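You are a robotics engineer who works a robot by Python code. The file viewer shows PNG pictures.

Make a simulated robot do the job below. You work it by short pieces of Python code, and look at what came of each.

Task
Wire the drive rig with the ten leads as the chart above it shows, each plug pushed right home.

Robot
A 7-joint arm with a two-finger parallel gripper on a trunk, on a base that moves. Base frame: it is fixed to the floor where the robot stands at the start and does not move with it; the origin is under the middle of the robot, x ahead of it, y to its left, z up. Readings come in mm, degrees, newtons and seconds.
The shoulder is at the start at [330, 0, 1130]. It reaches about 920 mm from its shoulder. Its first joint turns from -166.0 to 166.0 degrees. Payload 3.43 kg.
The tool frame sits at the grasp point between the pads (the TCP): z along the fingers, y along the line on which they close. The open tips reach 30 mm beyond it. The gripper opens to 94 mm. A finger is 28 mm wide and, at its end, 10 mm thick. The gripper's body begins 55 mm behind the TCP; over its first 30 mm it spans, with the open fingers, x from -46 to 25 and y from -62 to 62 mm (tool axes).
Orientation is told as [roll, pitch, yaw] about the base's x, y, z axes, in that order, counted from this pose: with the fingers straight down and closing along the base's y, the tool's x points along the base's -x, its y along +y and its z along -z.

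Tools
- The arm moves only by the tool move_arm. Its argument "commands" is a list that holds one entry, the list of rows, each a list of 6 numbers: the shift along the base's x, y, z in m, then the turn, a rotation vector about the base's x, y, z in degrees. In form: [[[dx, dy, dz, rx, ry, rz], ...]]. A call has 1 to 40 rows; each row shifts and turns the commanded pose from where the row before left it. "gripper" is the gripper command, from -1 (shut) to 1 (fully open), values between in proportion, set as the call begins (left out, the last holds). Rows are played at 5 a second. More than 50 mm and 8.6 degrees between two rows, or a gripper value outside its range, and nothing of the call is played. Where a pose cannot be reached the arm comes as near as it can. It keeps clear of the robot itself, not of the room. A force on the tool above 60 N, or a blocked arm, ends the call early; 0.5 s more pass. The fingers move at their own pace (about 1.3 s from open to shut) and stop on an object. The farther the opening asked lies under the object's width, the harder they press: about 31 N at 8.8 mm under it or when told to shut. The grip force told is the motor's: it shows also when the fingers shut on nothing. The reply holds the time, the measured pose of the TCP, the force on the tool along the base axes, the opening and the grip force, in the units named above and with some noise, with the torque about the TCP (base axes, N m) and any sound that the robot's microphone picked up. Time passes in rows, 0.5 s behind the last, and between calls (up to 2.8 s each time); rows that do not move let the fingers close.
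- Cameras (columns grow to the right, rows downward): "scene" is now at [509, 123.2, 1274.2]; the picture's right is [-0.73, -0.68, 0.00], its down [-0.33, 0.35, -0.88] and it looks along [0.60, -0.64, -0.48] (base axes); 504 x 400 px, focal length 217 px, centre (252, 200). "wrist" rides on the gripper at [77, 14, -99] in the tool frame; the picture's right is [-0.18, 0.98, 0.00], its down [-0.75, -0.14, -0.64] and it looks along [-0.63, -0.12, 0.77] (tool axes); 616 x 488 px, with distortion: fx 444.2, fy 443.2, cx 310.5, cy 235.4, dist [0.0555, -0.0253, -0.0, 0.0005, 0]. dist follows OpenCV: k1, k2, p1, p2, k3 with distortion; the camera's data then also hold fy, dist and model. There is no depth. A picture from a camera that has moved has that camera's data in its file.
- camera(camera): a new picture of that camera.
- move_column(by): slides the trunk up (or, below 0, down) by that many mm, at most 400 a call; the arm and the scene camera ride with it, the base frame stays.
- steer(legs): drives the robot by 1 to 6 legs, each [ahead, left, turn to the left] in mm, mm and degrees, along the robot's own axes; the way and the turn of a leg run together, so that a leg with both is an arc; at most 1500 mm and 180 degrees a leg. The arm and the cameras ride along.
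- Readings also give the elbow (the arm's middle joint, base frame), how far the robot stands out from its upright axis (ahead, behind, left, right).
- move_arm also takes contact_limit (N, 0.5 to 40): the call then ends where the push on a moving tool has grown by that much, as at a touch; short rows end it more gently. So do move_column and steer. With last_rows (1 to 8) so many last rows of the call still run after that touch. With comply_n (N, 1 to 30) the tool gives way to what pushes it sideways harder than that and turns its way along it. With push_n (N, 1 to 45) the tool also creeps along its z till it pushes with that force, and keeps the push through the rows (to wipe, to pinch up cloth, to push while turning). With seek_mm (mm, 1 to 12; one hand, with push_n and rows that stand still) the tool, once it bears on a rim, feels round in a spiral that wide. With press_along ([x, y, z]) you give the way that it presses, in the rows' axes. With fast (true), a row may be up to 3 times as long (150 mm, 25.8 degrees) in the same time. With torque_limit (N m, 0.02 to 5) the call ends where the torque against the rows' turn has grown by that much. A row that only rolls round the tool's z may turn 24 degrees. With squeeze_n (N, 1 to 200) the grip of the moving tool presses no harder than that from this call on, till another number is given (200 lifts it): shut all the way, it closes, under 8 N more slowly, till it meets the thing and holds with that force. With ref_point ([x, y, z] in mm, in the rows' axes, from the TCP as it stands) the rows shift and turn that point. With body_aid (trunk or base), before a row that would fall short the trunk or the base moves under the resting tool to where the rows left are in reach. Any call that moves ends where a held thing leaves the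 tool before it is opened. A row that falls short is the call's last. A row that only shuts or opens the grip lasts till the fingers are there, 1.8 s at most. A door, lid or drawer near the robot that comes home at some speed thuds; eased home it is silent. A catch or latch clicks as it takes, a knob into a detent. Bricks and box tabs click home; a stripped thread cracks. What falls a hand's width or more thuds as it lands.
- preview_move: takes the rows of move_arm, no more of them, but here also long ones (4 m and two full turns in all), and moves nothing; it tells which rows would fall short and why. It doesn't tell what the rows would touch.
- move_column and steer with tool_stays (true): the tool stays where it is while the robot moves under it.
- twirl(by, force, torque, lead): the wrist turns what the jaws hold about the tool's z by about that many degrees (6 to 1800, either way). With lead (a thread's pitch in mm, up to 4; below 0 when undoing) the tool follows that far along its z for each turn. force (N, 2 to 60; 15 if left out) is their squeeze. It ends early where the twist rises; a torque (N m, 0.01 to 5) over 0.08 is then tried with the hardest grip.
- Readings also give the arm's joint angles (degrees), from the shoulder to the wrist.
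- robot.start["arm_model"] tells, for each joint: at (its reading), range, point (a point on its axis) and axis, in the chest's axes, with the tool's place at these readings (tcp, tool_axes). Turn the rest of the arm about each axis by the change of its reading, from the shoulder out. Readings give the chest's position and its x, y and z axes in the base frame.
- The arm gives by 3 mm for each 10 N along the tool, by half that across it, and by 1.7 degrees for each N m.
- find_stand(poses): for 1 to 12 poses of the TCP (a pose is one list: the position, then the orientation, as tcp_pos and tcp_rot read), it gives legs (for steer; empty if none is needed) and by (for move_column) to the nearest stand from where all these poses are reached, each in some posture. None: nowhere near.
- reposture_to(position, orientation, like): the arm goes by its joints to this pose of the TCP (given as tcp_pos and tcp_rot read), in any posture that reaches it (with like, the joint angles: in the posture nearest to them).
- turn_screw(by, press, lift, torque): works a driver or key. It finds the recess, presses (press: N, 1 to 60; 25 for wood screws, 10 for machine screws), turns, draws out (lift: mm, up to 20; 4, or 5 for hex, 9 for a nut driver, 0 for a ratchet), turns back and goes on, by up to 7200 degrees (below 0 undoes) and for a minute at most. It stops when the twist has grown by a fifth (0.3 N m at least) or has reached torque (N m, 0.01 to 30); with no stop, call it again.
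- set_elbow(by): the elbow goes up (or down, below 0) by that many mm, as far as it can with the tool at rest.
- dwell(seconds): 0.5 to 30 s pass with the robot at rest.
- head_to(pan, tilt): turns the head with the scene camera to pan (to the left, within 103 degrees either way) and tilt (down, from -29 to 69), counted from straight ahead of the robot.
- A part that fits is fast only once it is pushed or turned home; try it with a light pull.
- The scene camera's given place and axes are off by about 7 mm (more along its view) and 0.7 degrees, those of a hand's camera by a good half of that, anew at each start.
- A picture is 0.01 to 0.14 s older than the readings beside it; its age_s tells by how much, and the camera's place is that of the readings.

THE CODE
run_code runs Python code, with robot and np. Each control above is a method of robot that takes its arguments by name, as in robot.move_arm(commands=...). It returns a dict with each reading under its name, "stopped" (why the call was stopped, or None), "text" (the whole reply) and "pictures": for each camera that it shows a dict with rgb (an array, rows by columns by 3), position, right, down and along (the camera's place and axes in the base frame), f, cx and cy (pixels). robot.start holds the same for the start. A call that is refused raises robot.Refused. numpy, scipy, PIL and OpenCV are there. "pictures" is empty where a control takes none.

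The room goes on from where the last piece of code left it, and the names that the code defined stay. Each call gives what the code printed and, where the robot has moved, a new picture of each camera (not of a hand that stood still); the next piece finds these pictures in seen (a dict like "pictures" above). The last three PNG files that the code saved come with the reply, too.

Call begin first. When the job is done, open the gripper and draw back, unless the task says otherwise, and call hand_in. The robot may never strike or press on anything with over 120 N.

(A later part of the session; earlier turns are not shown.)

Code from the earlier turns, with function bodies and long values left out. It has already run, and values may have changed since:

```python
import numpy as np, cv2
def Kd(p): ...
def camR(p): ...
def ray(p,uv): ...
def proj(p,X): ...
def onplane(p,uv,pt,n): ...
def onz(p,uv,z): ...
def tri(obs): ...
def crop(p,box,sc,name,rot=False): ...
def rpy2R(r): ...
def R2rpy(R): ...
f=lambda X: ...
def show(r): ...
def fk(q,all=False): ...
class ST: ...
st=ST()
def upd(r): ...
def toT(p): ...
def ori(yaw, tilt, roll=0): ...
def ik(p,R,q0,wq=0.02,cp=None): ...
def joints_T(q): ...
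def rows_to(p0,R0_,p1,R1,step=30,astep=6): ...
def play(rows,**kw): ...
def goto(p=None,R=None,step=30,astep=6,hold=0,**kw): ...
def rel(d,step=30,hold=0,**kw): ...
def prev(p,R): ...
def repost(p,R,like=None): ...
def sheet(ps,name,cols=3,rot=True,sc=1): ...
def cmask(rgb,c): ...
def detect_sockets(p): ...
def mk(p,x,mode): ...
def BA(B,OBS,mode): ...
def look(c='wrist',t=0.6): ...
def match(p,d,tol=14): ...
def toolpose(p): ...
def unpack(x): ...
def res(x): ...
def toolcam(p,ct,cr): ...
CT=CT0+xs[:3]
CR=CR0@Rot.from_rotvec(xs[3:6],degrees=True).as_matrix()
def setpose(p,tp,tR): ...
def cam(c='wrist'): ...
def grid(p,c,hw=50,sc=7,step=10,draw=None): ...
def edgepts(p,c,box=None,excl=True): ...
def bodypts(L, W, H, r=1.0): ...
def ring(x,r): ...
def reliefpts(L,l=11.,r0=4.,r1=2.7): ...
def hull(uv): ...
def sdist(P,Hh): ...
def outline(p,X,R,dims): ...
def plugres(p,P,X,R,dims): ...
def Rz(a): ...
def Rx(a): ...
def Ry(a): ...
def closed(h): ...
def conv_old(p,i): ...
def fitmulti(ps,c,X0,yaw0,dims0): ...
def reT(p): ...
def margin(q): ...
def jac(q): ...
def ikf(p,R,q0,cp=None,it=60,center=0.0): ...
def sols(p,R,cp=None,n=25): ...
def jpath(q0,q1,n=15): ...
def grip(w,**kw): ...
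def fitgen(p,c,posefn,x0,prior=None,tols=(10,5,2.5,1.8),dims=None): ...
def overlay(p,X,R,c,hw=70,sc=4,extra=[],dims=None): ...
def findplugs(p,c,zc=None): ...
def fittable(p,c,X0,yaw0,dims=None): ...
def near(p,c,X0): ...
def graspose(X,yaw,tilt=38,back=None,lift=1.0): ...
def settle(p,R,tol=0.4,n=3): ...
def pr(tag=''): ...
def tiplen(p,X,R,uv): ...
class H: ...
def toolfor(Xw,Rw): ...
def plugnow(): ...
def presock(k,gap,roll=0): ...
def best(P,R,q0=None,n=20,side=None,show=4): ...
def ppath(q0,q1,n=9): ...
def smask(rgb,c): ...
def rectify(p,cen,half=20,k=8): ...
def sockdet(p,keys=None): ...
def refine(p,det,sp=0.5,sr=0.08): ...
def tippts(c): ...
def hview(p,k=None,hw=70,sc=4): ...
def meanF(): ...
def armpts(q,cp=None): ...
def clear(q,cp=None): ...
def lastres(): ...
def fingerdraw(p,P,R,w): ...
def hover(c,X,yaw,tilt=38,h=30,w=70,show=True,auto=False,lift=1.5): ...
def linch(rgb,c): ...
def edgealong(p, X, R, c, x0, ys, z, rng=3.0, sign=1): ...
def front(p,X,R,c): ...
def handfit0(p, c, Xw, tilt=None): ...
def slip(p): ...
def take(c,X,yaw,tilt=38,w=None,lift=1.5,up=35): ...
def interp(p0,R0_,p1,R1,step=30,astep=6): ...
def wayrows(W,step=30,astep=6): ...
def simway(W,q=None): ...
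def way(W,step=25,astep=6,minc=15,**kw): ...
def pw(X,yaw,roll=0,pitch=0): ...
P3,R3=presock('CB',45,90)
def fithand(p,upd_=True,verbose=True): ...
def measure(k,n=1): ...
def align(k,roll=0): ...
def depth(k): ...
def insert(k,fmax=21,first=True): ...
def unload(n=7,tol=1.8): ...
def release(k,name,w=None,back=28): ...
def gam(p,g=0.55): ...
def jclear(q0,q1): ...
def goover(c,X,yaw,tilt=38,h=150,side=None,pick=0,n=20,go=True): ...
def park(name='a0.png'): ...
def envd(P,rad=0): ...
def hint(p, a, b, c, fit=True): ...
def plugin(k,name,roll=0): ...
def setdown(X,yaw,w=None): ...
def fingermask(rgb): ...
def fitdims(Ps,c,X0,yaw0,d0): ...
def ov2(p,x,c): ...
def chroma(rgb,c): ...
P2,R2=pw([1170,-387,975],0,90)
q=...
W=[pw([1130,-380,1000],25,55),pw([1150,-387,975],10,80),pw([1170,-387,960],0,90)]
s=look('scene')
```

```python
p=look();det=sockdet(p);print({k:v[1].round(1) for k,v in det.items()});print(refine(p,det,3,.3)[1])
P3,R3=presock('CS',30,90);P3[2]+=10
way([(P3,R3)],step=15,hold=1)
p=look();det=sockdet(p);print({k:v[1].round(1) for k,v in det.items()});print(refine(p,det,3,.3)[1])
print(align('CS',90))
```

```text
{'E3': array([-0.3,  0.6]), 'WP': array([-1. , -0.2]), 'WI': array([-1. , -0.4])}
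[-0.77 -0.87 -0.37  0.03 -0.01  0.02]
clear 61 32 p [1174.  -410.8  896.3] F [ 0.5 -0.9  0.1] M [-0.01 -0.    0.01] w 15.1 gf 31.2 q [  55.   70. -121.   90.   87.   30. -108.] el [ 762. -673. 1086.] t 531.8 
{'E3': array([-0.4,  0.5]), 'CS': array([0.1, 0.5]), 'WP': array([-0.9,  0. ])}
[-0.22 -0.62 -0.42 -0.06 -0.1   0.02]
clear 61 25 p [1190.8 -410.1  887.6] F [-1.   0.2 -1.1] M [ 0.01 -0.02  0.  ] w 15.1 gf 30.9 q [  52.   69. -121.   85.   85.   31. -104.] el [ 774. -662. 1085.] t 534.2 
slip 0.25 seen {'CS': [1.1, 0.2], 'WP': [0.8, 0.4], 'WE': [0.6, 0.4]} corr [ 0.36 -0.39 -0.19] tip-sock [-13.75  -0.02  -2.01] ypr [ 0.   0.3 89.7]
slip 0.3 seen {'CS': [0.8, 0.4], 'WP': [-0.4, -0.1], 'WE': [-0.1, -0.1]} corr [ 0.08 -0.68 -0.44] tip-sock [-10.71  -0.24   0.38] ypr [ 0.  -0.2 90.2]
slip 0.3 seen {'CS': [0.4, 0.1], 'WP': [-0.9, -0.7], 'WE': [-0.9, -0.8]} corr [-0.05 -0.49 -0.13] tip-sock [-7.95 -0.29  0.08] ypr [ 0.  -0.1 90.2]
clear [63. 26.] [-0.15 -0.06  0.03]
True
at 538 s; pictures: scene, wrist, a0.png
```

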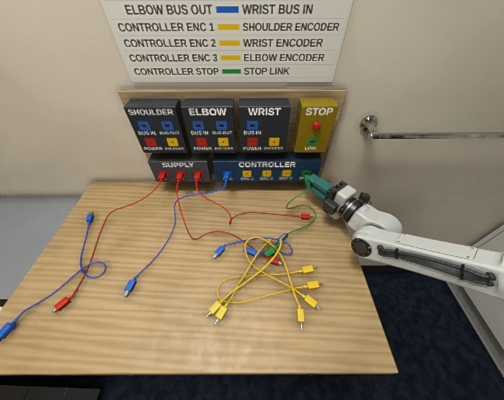

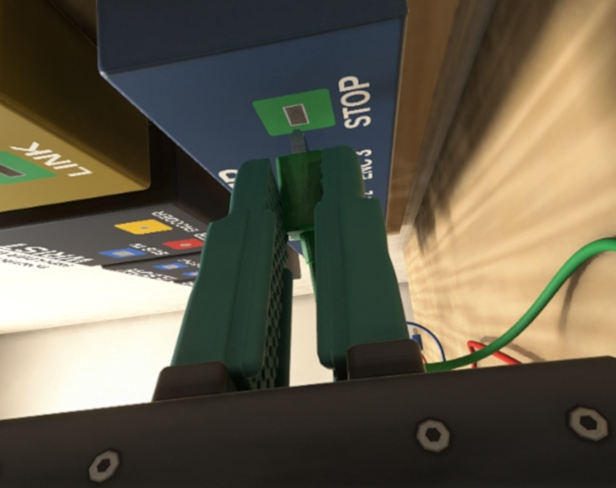

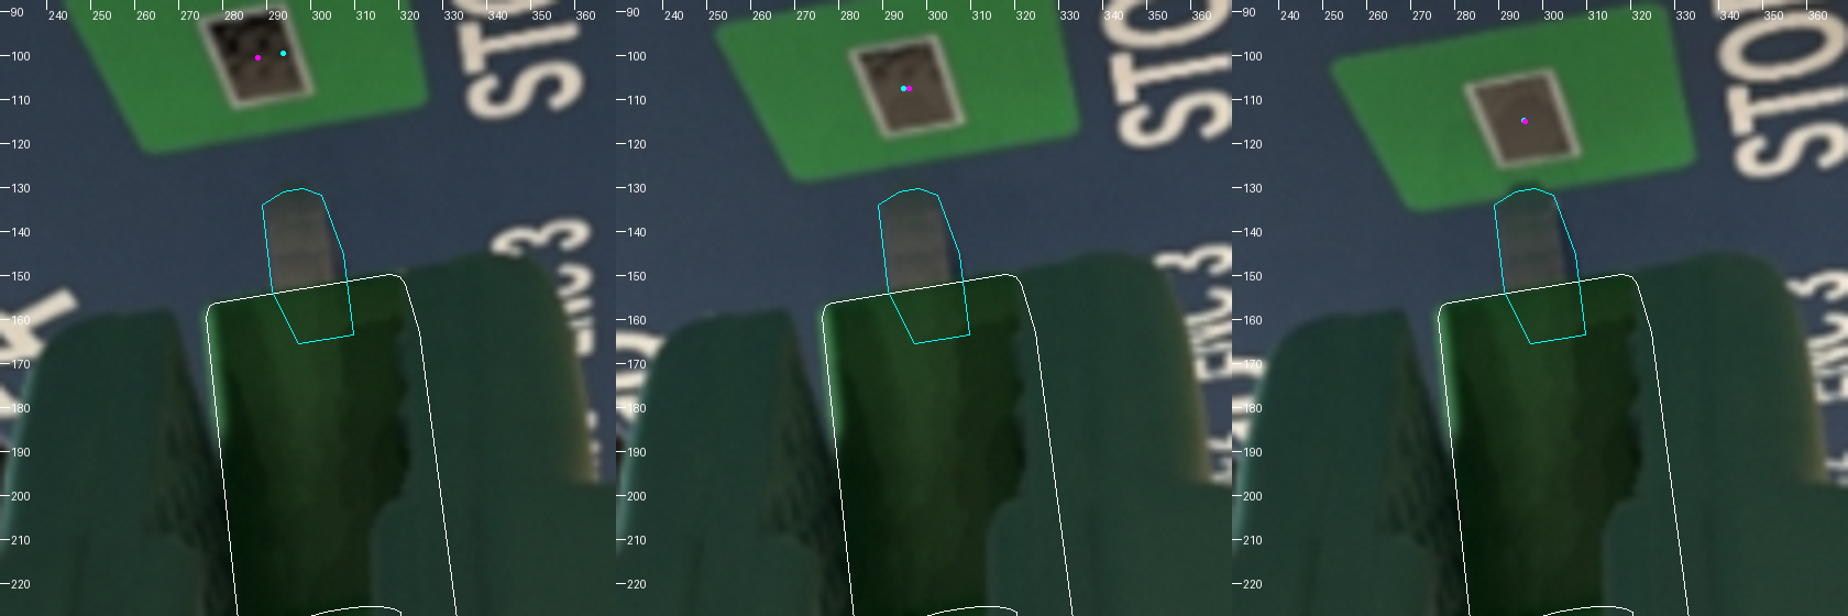

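```python
res_=insert('CS');print(res_);pr(str(np.round(clear(st.q))))
if res_=='home': release('CS','G')
else:
    p=look();sheet([grid(gam(p),(296,135),35,9)],'a0.png',1,False)
```

```text
[-0.1 -1.9  0. ] [-0.6  0.2  0.7]  
   [ 1.1 -0.9  1. ] [-1.7 -0.  -0.2]  
   [ 0.5 -1.4  0.9] [-2.6 -0.1 -1.8]  
   [ 1.6 -2.1 -0.1] [-4.7 -0.5 -0.3]  
   [ 3.5 -1.3  0.1] [-6.9 -1.6  0.9]  
   [ 4.  -1.2  0.1] [-8.3 -1.5  0.9]  
   [ 3.8 -0.8  0.3] [-10.3  -1.8  -0.6]  
   [ 6.4 -2.   0.2] [-9.9 -1.1 -0.5]  
   [ 8.2 -0.4  0.6] [-8.6 -1.  -0.9] snap 
   [ 8.6 -0.5  0.5] [-11.   -1.3  -0.3]  
   [ 8.7 -0.5  0.4] [-14.8  -1.3   1.9]  
   [ 8.7 -0.4  0.5] [-19.1  -1.3   0.9]  
home
[53. 26.] p [1213.4 -410.3  889. ] F [-19.3  -1.1   1. ] M [ 0.06 -0.01  0.4 ] w 15.1 gf 31.2 q [  47.   70. -122.   78.   81.   34.  -96.] el [ 793. -642. 1091.] t 549.4 
unloaded [ 1.2  1.2 -0.2]
slip 2.7 seen {'WE': [3.1, 2.2]} corr [ 0.58  0.09 -0.45] tip-sock [8.74 0.12 0.42] ypr [-0.1 -0.1 90.2]
body front to plate 0.34
 p [1191.9 -432.3  889.1] F [-1.1 -0.5  0.3] M [-0.01  0.01 -0.01] w 25.8 gf 0.0 q [  52.   71. -124.   83.   82.   34.  -98.] el [ 777. -665. 1092.] t 556.7
at 557 s; pictures: scene, wrist, a1.png
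```

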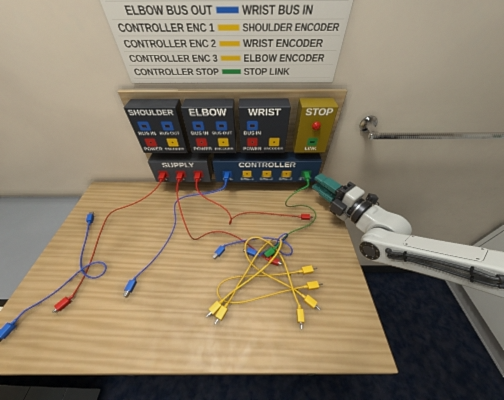

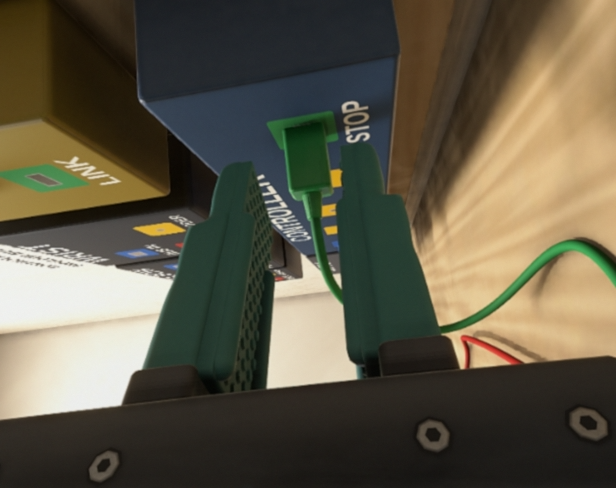

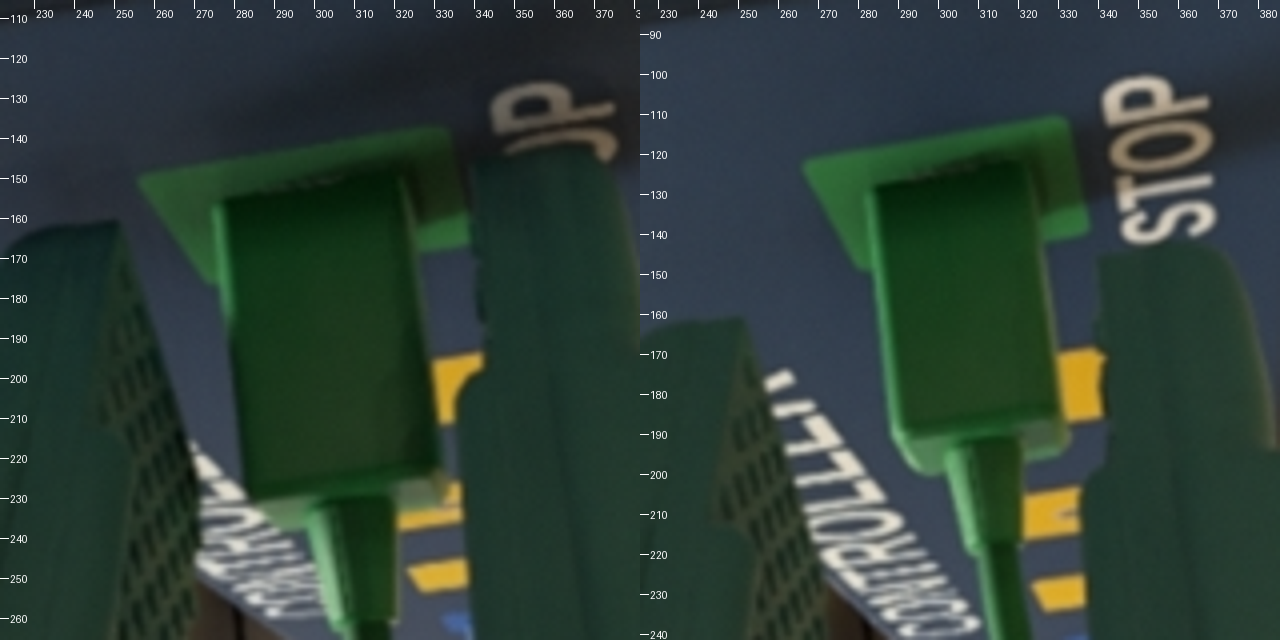

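```python
way([(st.p-st.R[:,2]*45+[0,0,25],st.R),(st.p+[-80,-50,140],st.R)])
P2,R2=np.array([1030,-290,1020]),ori(0,50)
S=best(P2,R2,side=1);jc=jclear(st.q,S[0]);print(np.round(jc))
if jc[3]>940 and min(jc[:3])>50:
    repost(P2,R2,S[0]);grip(94);pr()
    K=[look()]
    way([(np.array([1025,-275,940]),ori(0,50))]);K.append(look())
    crop(K[0],(0,0,616,420),2.2,'a0.png');crop(K[1],(0,0,616,420),2.2,'a1.png')
```

```text
clear 89 51 p [1158.1 -460.3  912.7] F [-0.  -0.5  0.3] M [-0.   -0.02  0.01] w 25.8 gf 0.0 q [  60.   74. -125.   94.   83.   33. -102.] el [ 741. -704. 1112.] t 557.8 
clear 205 131 p [1110.9 -481.9 1030.3] F [ 0.7 -0.5 -0.7] M [ 0.02 -0.03  0.  ] w 25.8 gf 0.1 q [  72.   85. -117.  114.   96.   24. -111.] el [ 686. -759. 1188.] t 559.3 
[  40.   85. -106.  133.   35.  -86.  -81.] 175 [278. 190.]
[  40.   86. -107.  133.   35.  -86.  -80.] 175 [279. 190.]
[  37.   93.  -95.  117. -130.   79.   86.] 192 [259. 190.]
[  40.   71.  -80.  118. -141.   95.   68.] 269 [261. 190.]
[ 196.  116.   95.  916. 1146. 1031.]
at 559 s; pictures: scene, wrist
```

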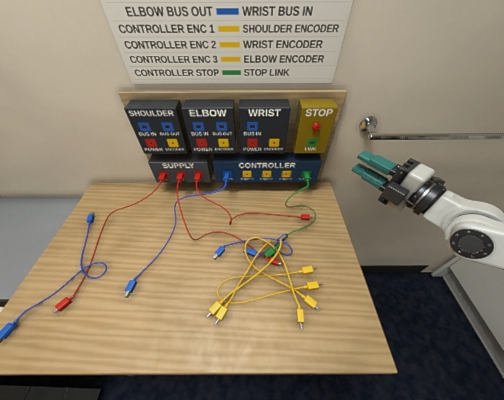

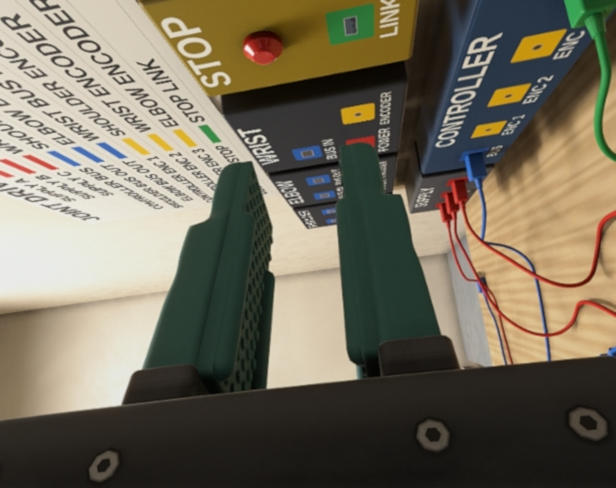

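```python
def swing(P,R,side=1,minz=945,like=None):
    if like is None: S=best(P,R,side=side,show=2)
    else: S=[ikf(P,R,like,center=.2)[0]]
    for q in S[:4]:
        jc=jclear(st.q,q)
        if jc[3]>minz and min(jc[:3])>50:
            try: repost(P,R,q);pr();return True
            except robot.Refused as ex: print('refused',ex)
        else: print('path',np.round(jc))
    return False
way([(st.p+[-40,0,50],st.R)])
if swing(np.array([1030,-300,1070]),ori(0,50)):
    grip(94);way([(np.array([1030,-290,1010]),ori(0,50))])
    K=[look()]
    way([(np.array([1025,-275,940]),ori(0,50))]);K.append(look())
    crop(K[0],(0,0,616,420),2.2,'a0.png');crop(K[1],(0,0,616,420),2.2,'a1.png')
```

```text
clear 244 170 p [1073.5 -481.8 1081.2] F [-0.   0.6  0.6] M [-0.04 -0.    0.02] w 25.8 gf 0.0 q [  78.   92. -114.  125.  108.   24. -118.] el [ 651. -772. 1237.] t 560.3 
[  42.   90. -100.  135.   43.  -87.  -82.] 195 [299. 207.]
[  40.   95.  -88.  117. -124.   82.   81.] 197 [279. 207.]
 p [1029.8 -299.8 1069. ] F [0.1 0.9 0.2] M [-0.02  0.   -0.01] w 25.8 gf 0.0 q [ 42.  91. -99. 136.  44. -88. -83.] el [ 836. -635. 1227.] t 563.7 
clear 269 186 p [1030.3 -290.8 1011.5] F [-0.3 -0.   0.2] M [-0.    0.03 -0.04] w 93.6 gf 0.0 q [  40.   86. -107.  133.   35.  -86.  -80.] el [ 841. -626. 1189.] t 566.2 
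clear 199 151 p [1025.8 -275.3  940.9] F [ 0.7  0.2 -0.8] M [-0.02  0.    0.02] w 93.6 gf 0.0 q [  38.   79. -115.  128.   26.  -84.  -78.] el [ 843. -611. 1143.] t 567.9
at 569 s; pictures: scene, wrist, a0.png, a1.png
```

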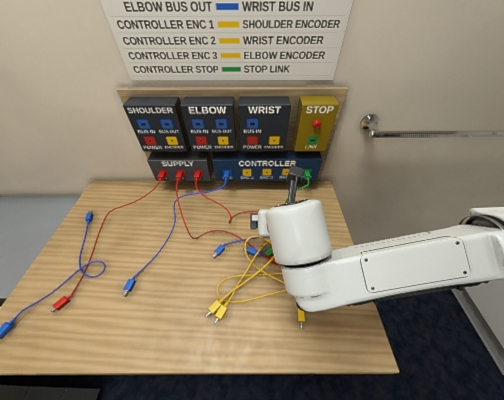

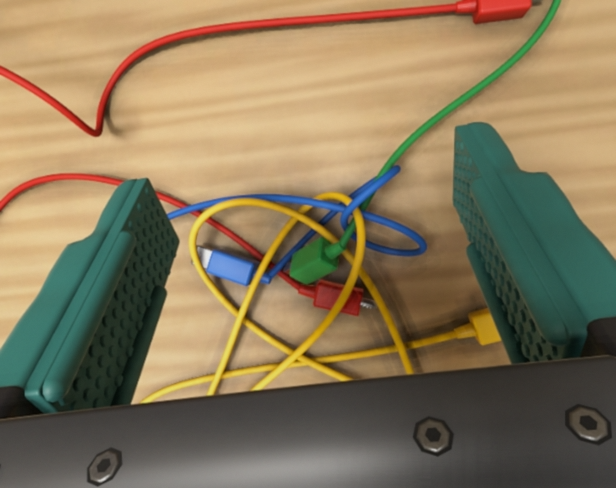

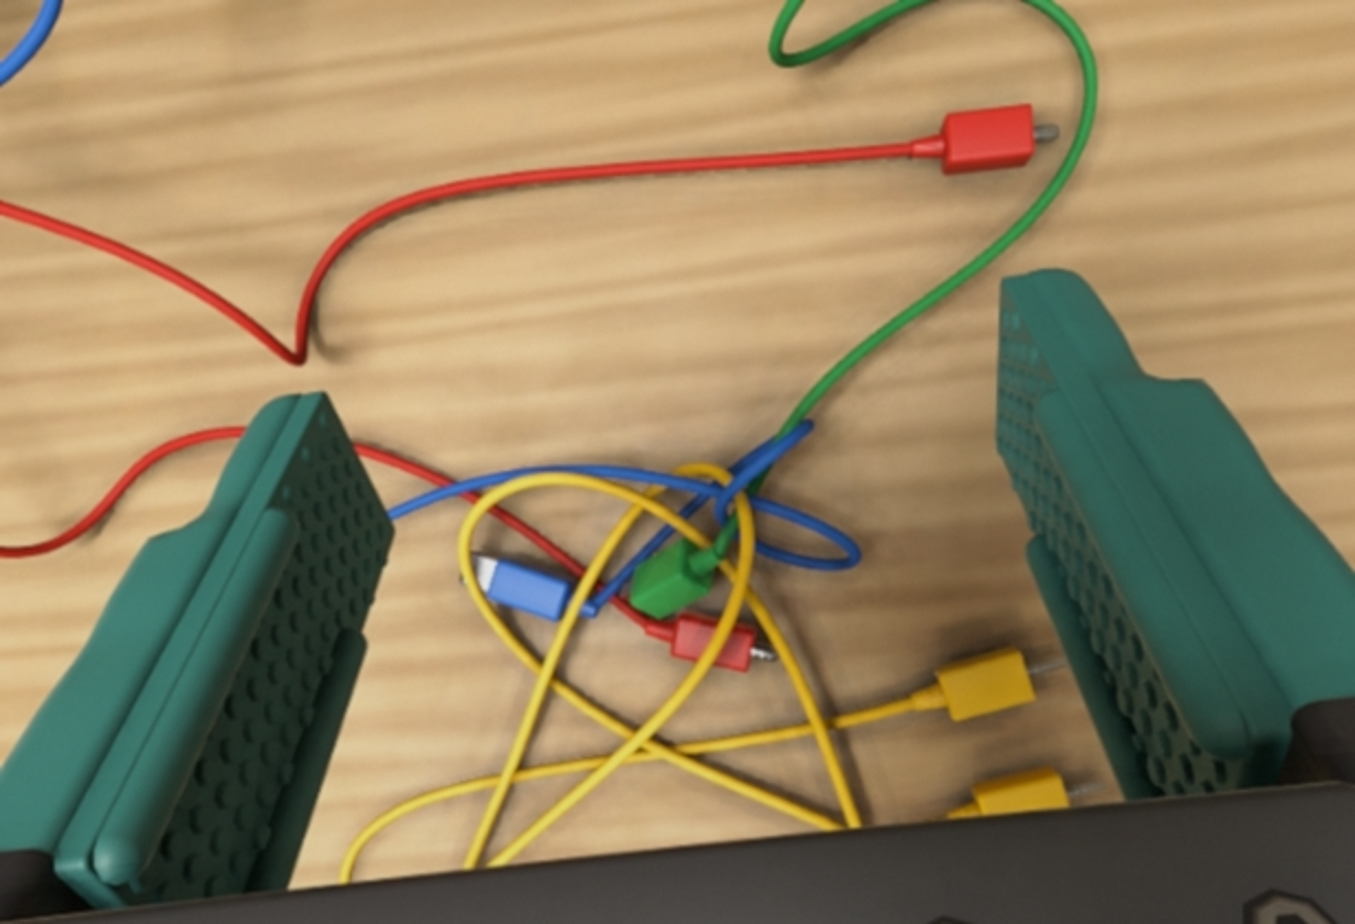

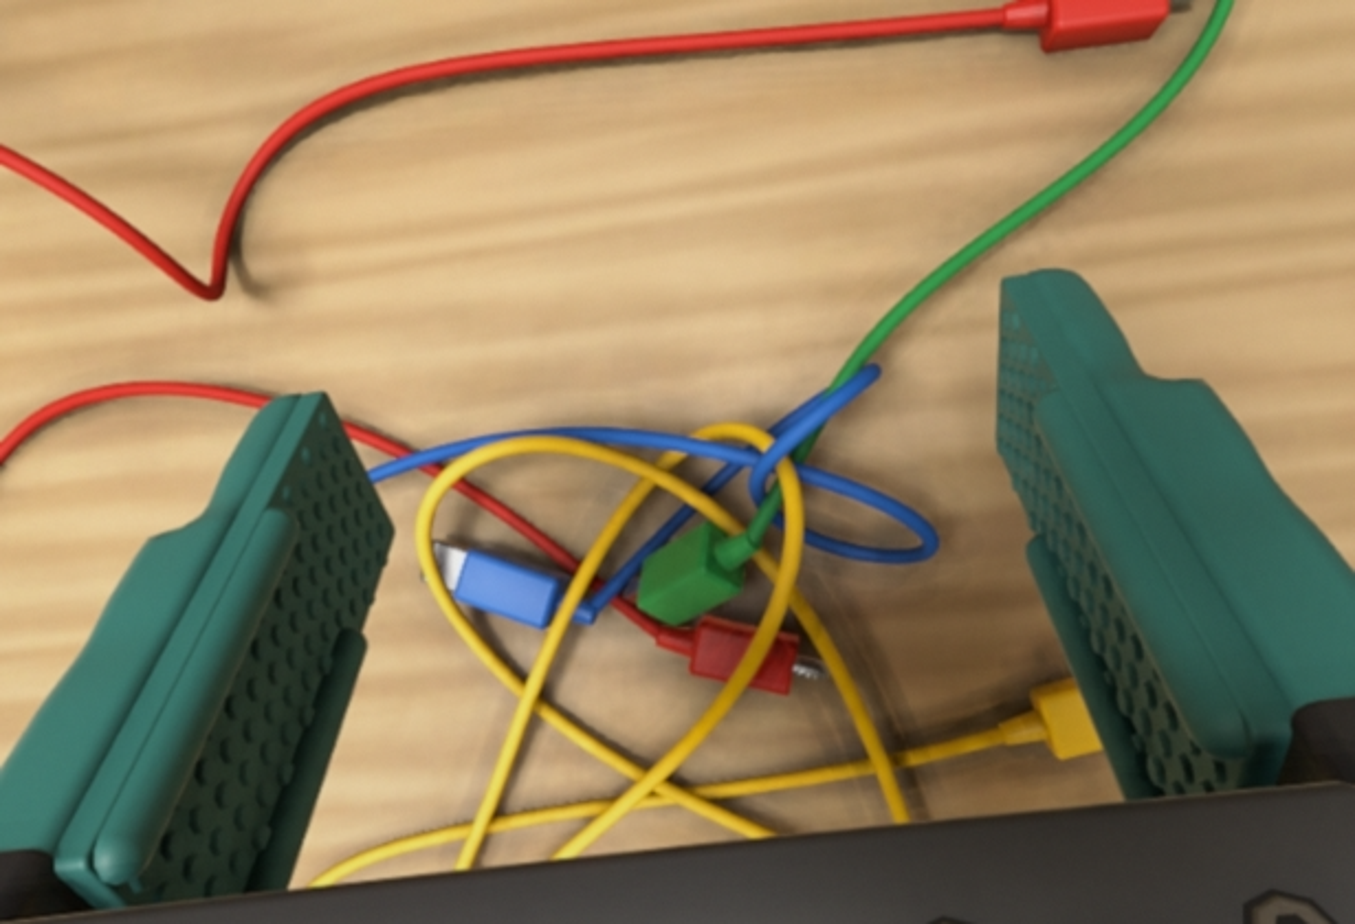

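```python
C0,e=tri([(K[0],(338,228)),(K[1],(349,215))]);print(C0,e)
C0=np.array([1020,-288,850.])
def viewpose(C,yaw,tilt,d=170,px=(315,200)):
    R=ori(yaw,tilt);v=R@CR@np.array([(px[0]-310.5)/444,(px[1]-235.4)/443,1]);v/=np.linalg.norm(v)
    return C-v*d-R@CT,R
K2=[]
for yaw,tilt in [(0,20),(45,25),(90,25),(60,55),(-45,30)]:
    P,R=viewpose(C0,yaw,tilt,205);print(P.round(0))
    if way([(P,R)],minc=40): K2.append(look())
    else: break
sheet([grid(p,(315,200),110,4,step=0) for p in K2[:4]],'a0.png',2,False)
sheet([grid(p,(315,200),110,4,step=0) for p in K2[4:]+[K[1]]],'a1.png',2,False)
```

```text
[1038.25 -287.01  773.97] [1.8935279526852342, 2.3608320572205312]
[ 961. -290.  912.]
clear 71 86 p [ 961.2 -290.9  911.8] F [-0.5 -0.4  0.9] M [-0.   -0.02  0.  ] w 93.6 gf 0.0 q [  40.   68. -139.  126.  -25.  -98.  -65.] el [ 807. -613. 1067.] t 570.2 
[ 984. -327.  917.]
clear 96 96 p [ 982.1 -327.4  915.9] F [1.5 0.1 0.3] M [0.02 0.02 0.  ] w 93.6 gf 0.0 q [  63.   82. -134.  117.  -49.  -21.  -62.] el [ 724. -727. 1149.] t 572.8 
[1022. -341.  917.]
clear 94 97 p [1023.1 -342.7  917.8] F [-0.8  0.   0.2] M [ 0.   -0.01  0.04] w 93.6 gf 0.0 q [  60.   64. -106.   82.  -43.   56.  -95.] el [ 738. -683. 1057.] t 575.5 
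[1016. -300.  934.]
clear 176 151 p [1018.  -299.1  933.8] F [-0.6 -0.1 -0.7] M [ 0.04 -0.01  0.  ] w 93.6 gf 0.0 q [  39.  108. -134.  105.  -61.    9.  -23.] el [ 837. -619. 1318.] t 578.2 
[ 985. -256.  921.]
clear 156 107 p [ 982.2 -255.7  920.1] F [ 1.   1.  -0.3] M [-0.01 -0.    0.02] w 93.6 gf 0.2 q [   6.   88. -128.  117.   53. -116.  -15.] el [ 903. -425. 1196.] t 585.0
at 586 s; pictures: scene, wrist, a0.png, a1.png
```

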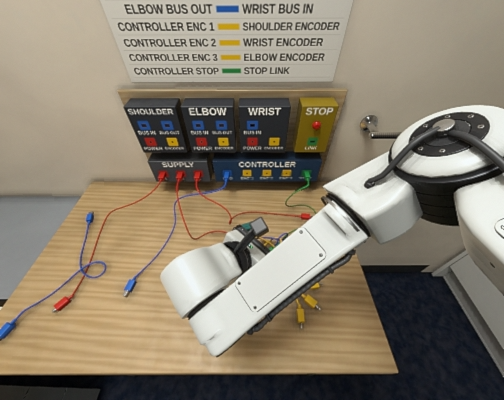

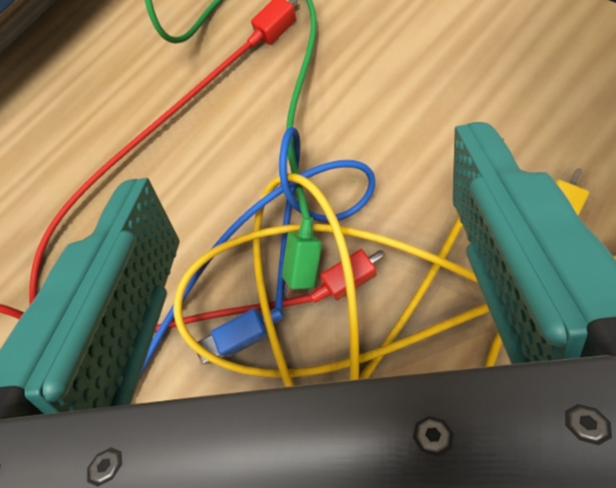

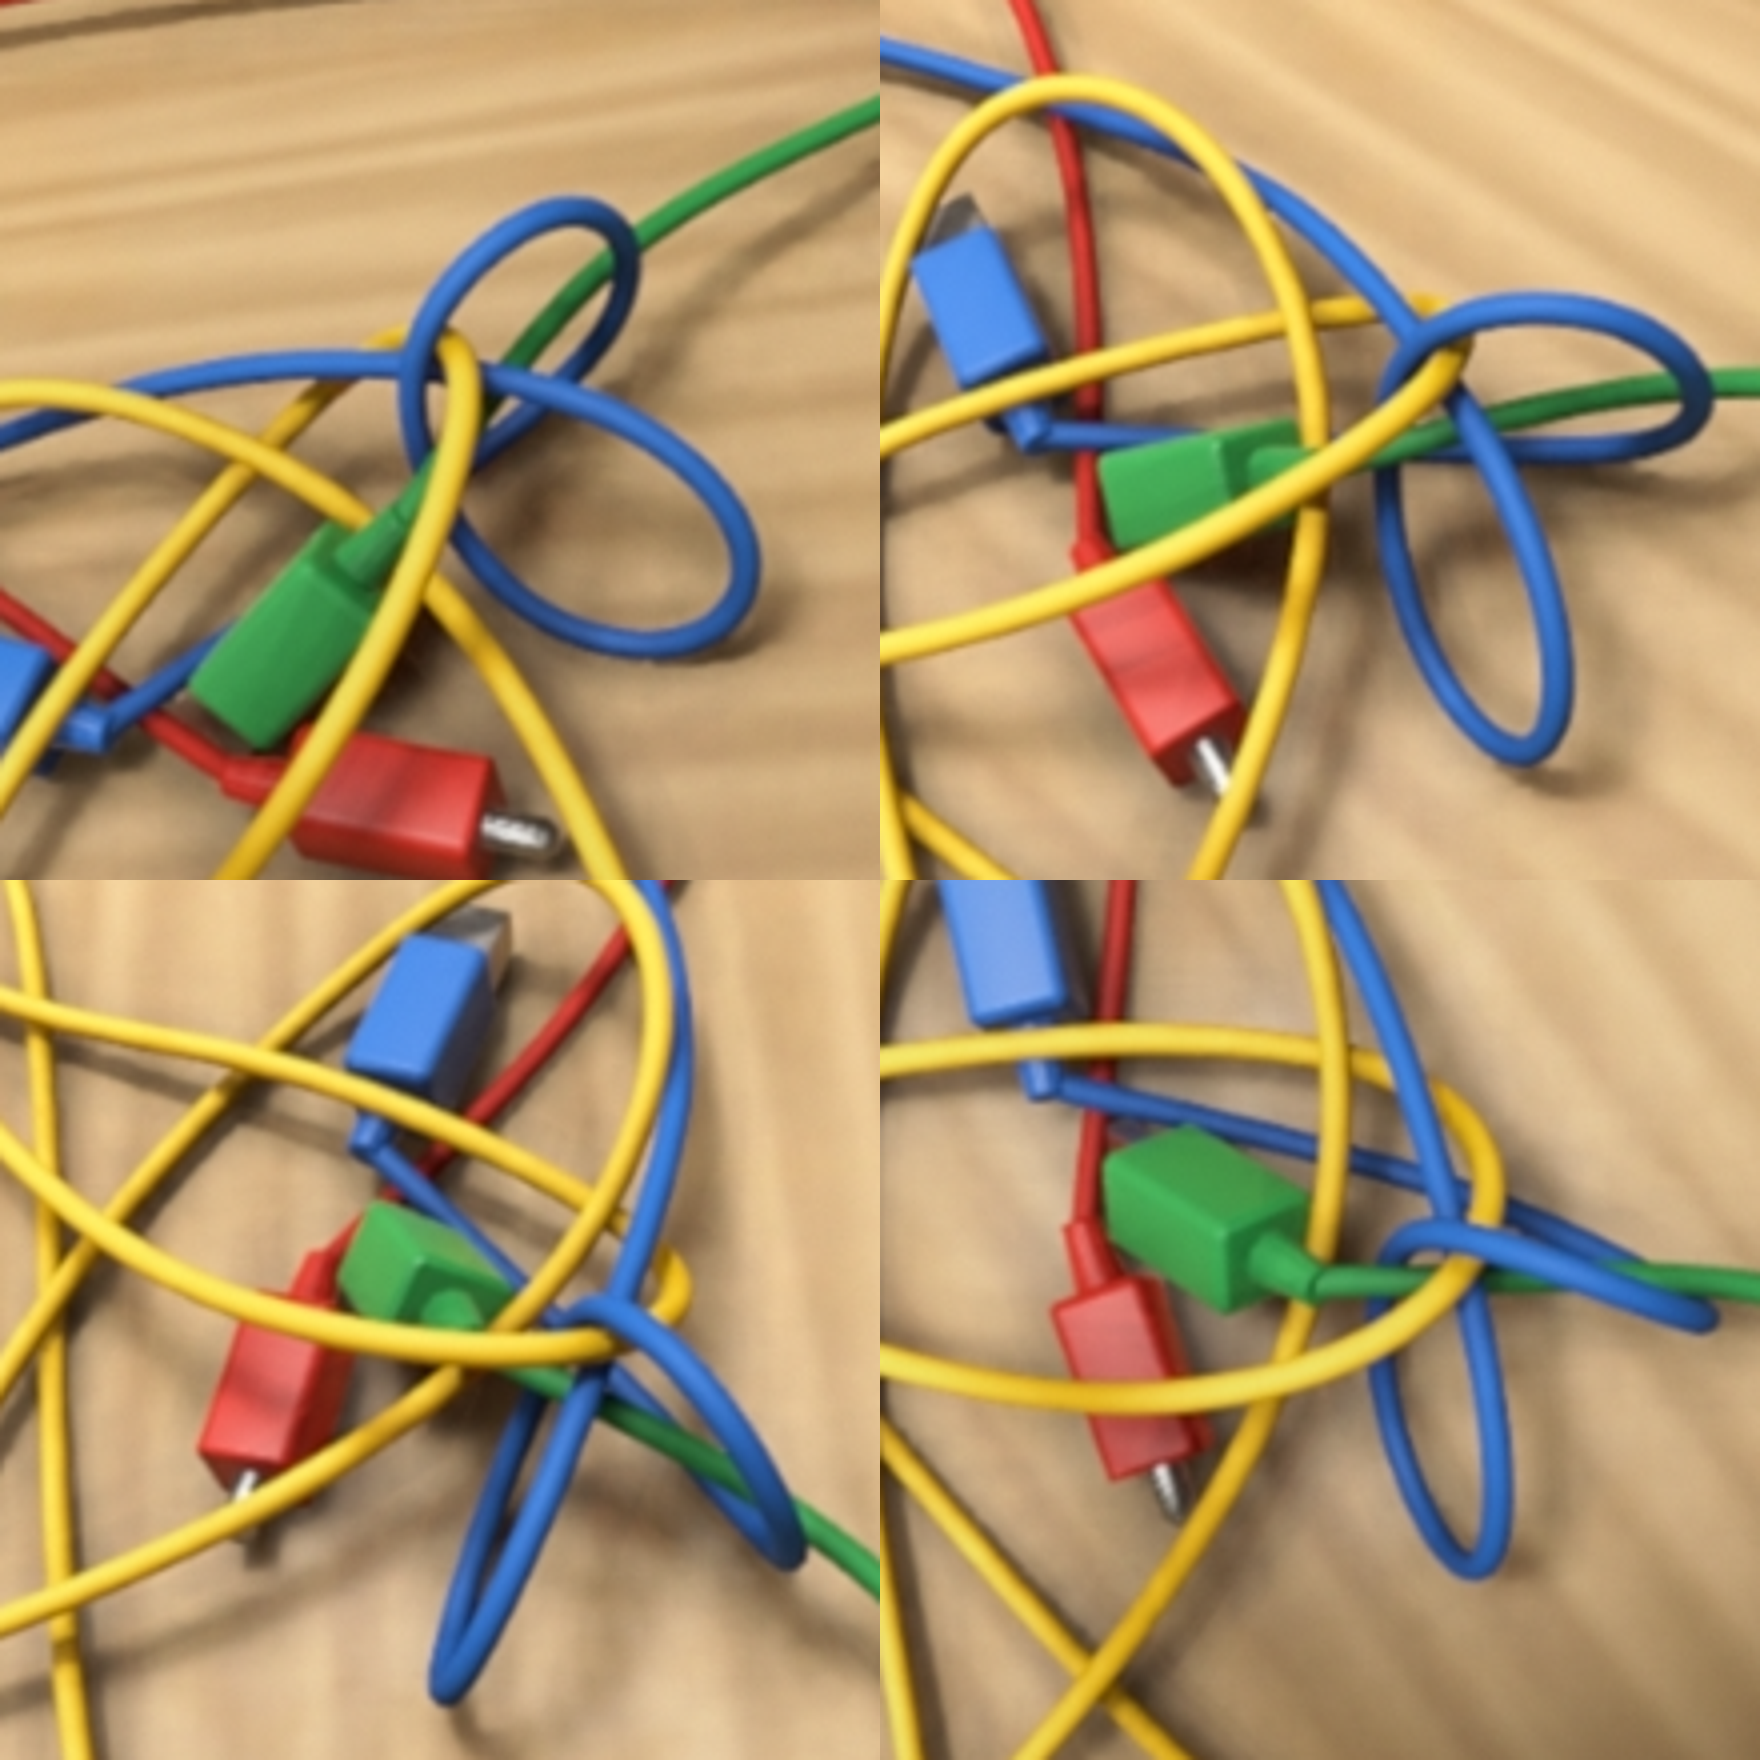

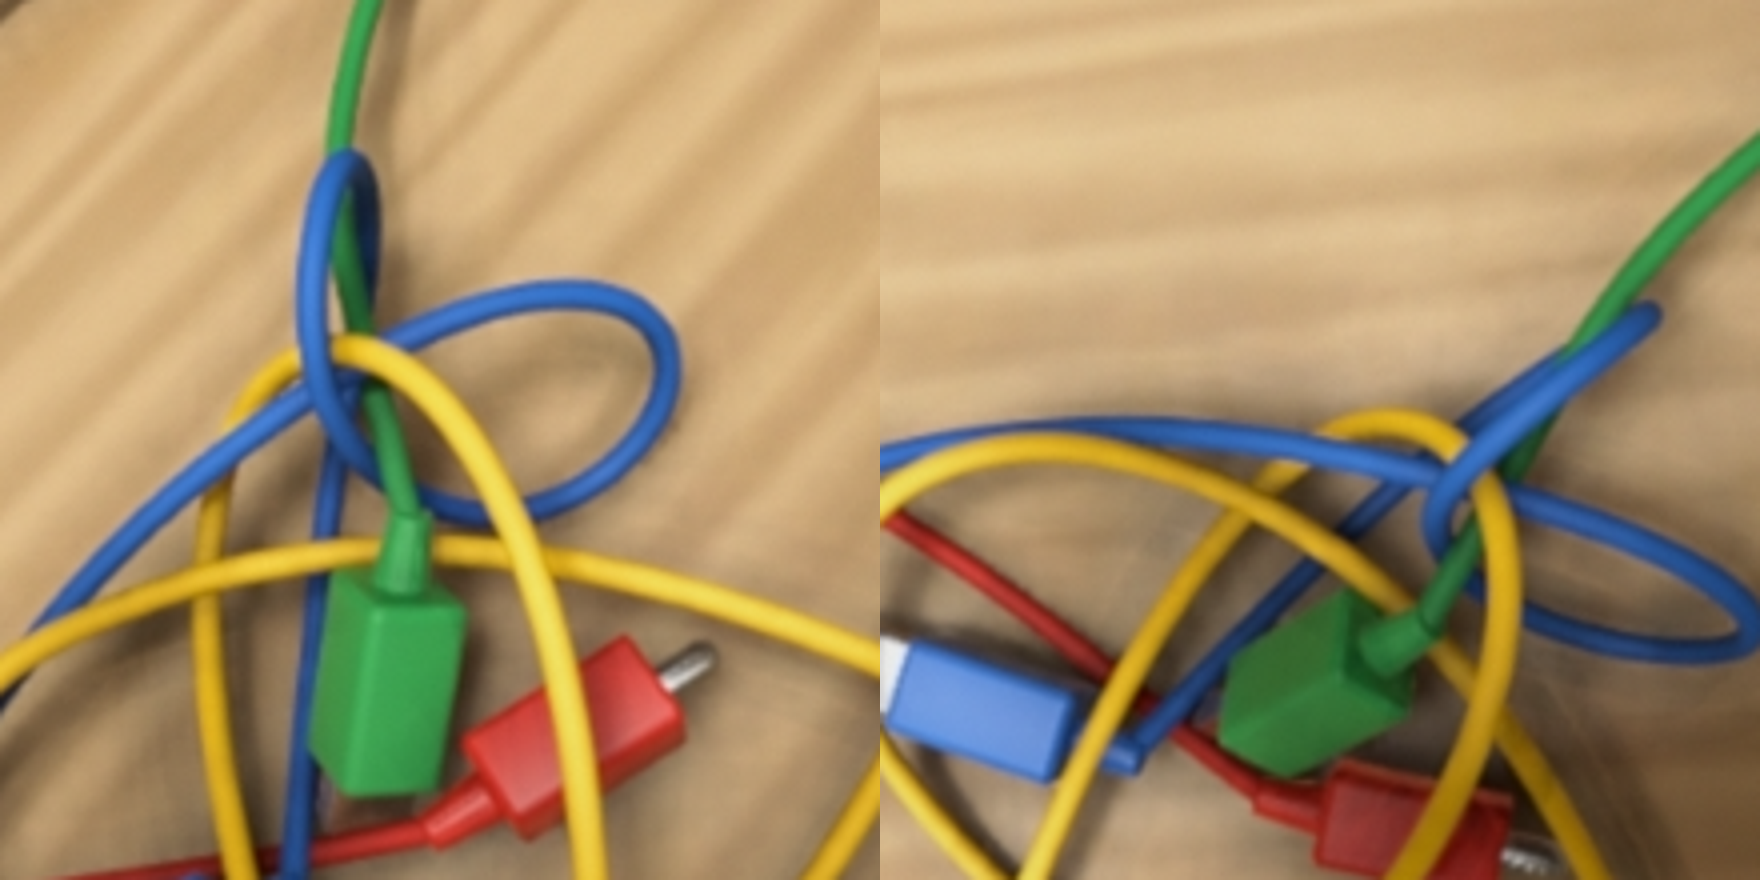

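```python
way([(np.array([990,-280,1000]),ori(0,45))])
way([(np.array([1000,-330,1000]),ori(40,50))]);pA=look()
ok=swing(np.array([930,-270,1010]),ori(100,50),minz=930)
pB=look()
if ok:
    way([(np.array([915,-190,940]),ori(140,45))]);pC=look()
    crop(pC,(0,0,616,420),2.2,'a2.png')
crop(pA,(0,0,616,420),2.2,'a0.png');crop(pB,(0,0,616,420),2.2,'a1.png')
```

```text
clear 252 206 p [ 990.5 -278.9 1001.9] F [ 0.2  0.2 -0.3] M [0.01 0.05 0.02] w 93.6 gf 0.0 q [  32.  106. -125.  140.   30.  -78.  -54.] el [ 862. -584. 1306.] t 587.6 
clear 256 190 p [1000.4 -330.7 1000.6] F [ 0.2  0.4 -0.3] M [ 0.02 -0.    0.02] w 93.6 gf 0.1 q [  52.  109. -128.  134.   19.  -29.  -93.] el [ 780. -680. 1334.] t 590.1 
[  52.   91. -107.  109.  -59.   47.  -60.] 80 [188. 222.]
[  52.   90. -106.  109.  -60.   48.  -60.] 82 [188. 222.]
 p [ 929.7 -269.2 1011.5] F [ 0.4 -0.1  0. ] M [ 0.01  0.05 -0.01] w 93.6 gf 0.0 q [  52.   90. -107.  109.  -60.   48.  -60.] el [ 794. -687. 1224.] t 593.3 
clear 123 141 p [ 915.7 -191.9  937.8] F [-1.4 -0.2  0.5] M [ 0.01  0.   -0.02] w 93.6 gf 0.0 q [  30.   78. -107.   85.  -54.   72.  -97.] el [ 862. -566. 1144.] t 595.8
at 596 s; pictures: scene, wrist, a2.png, a0.png, a1.png
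```

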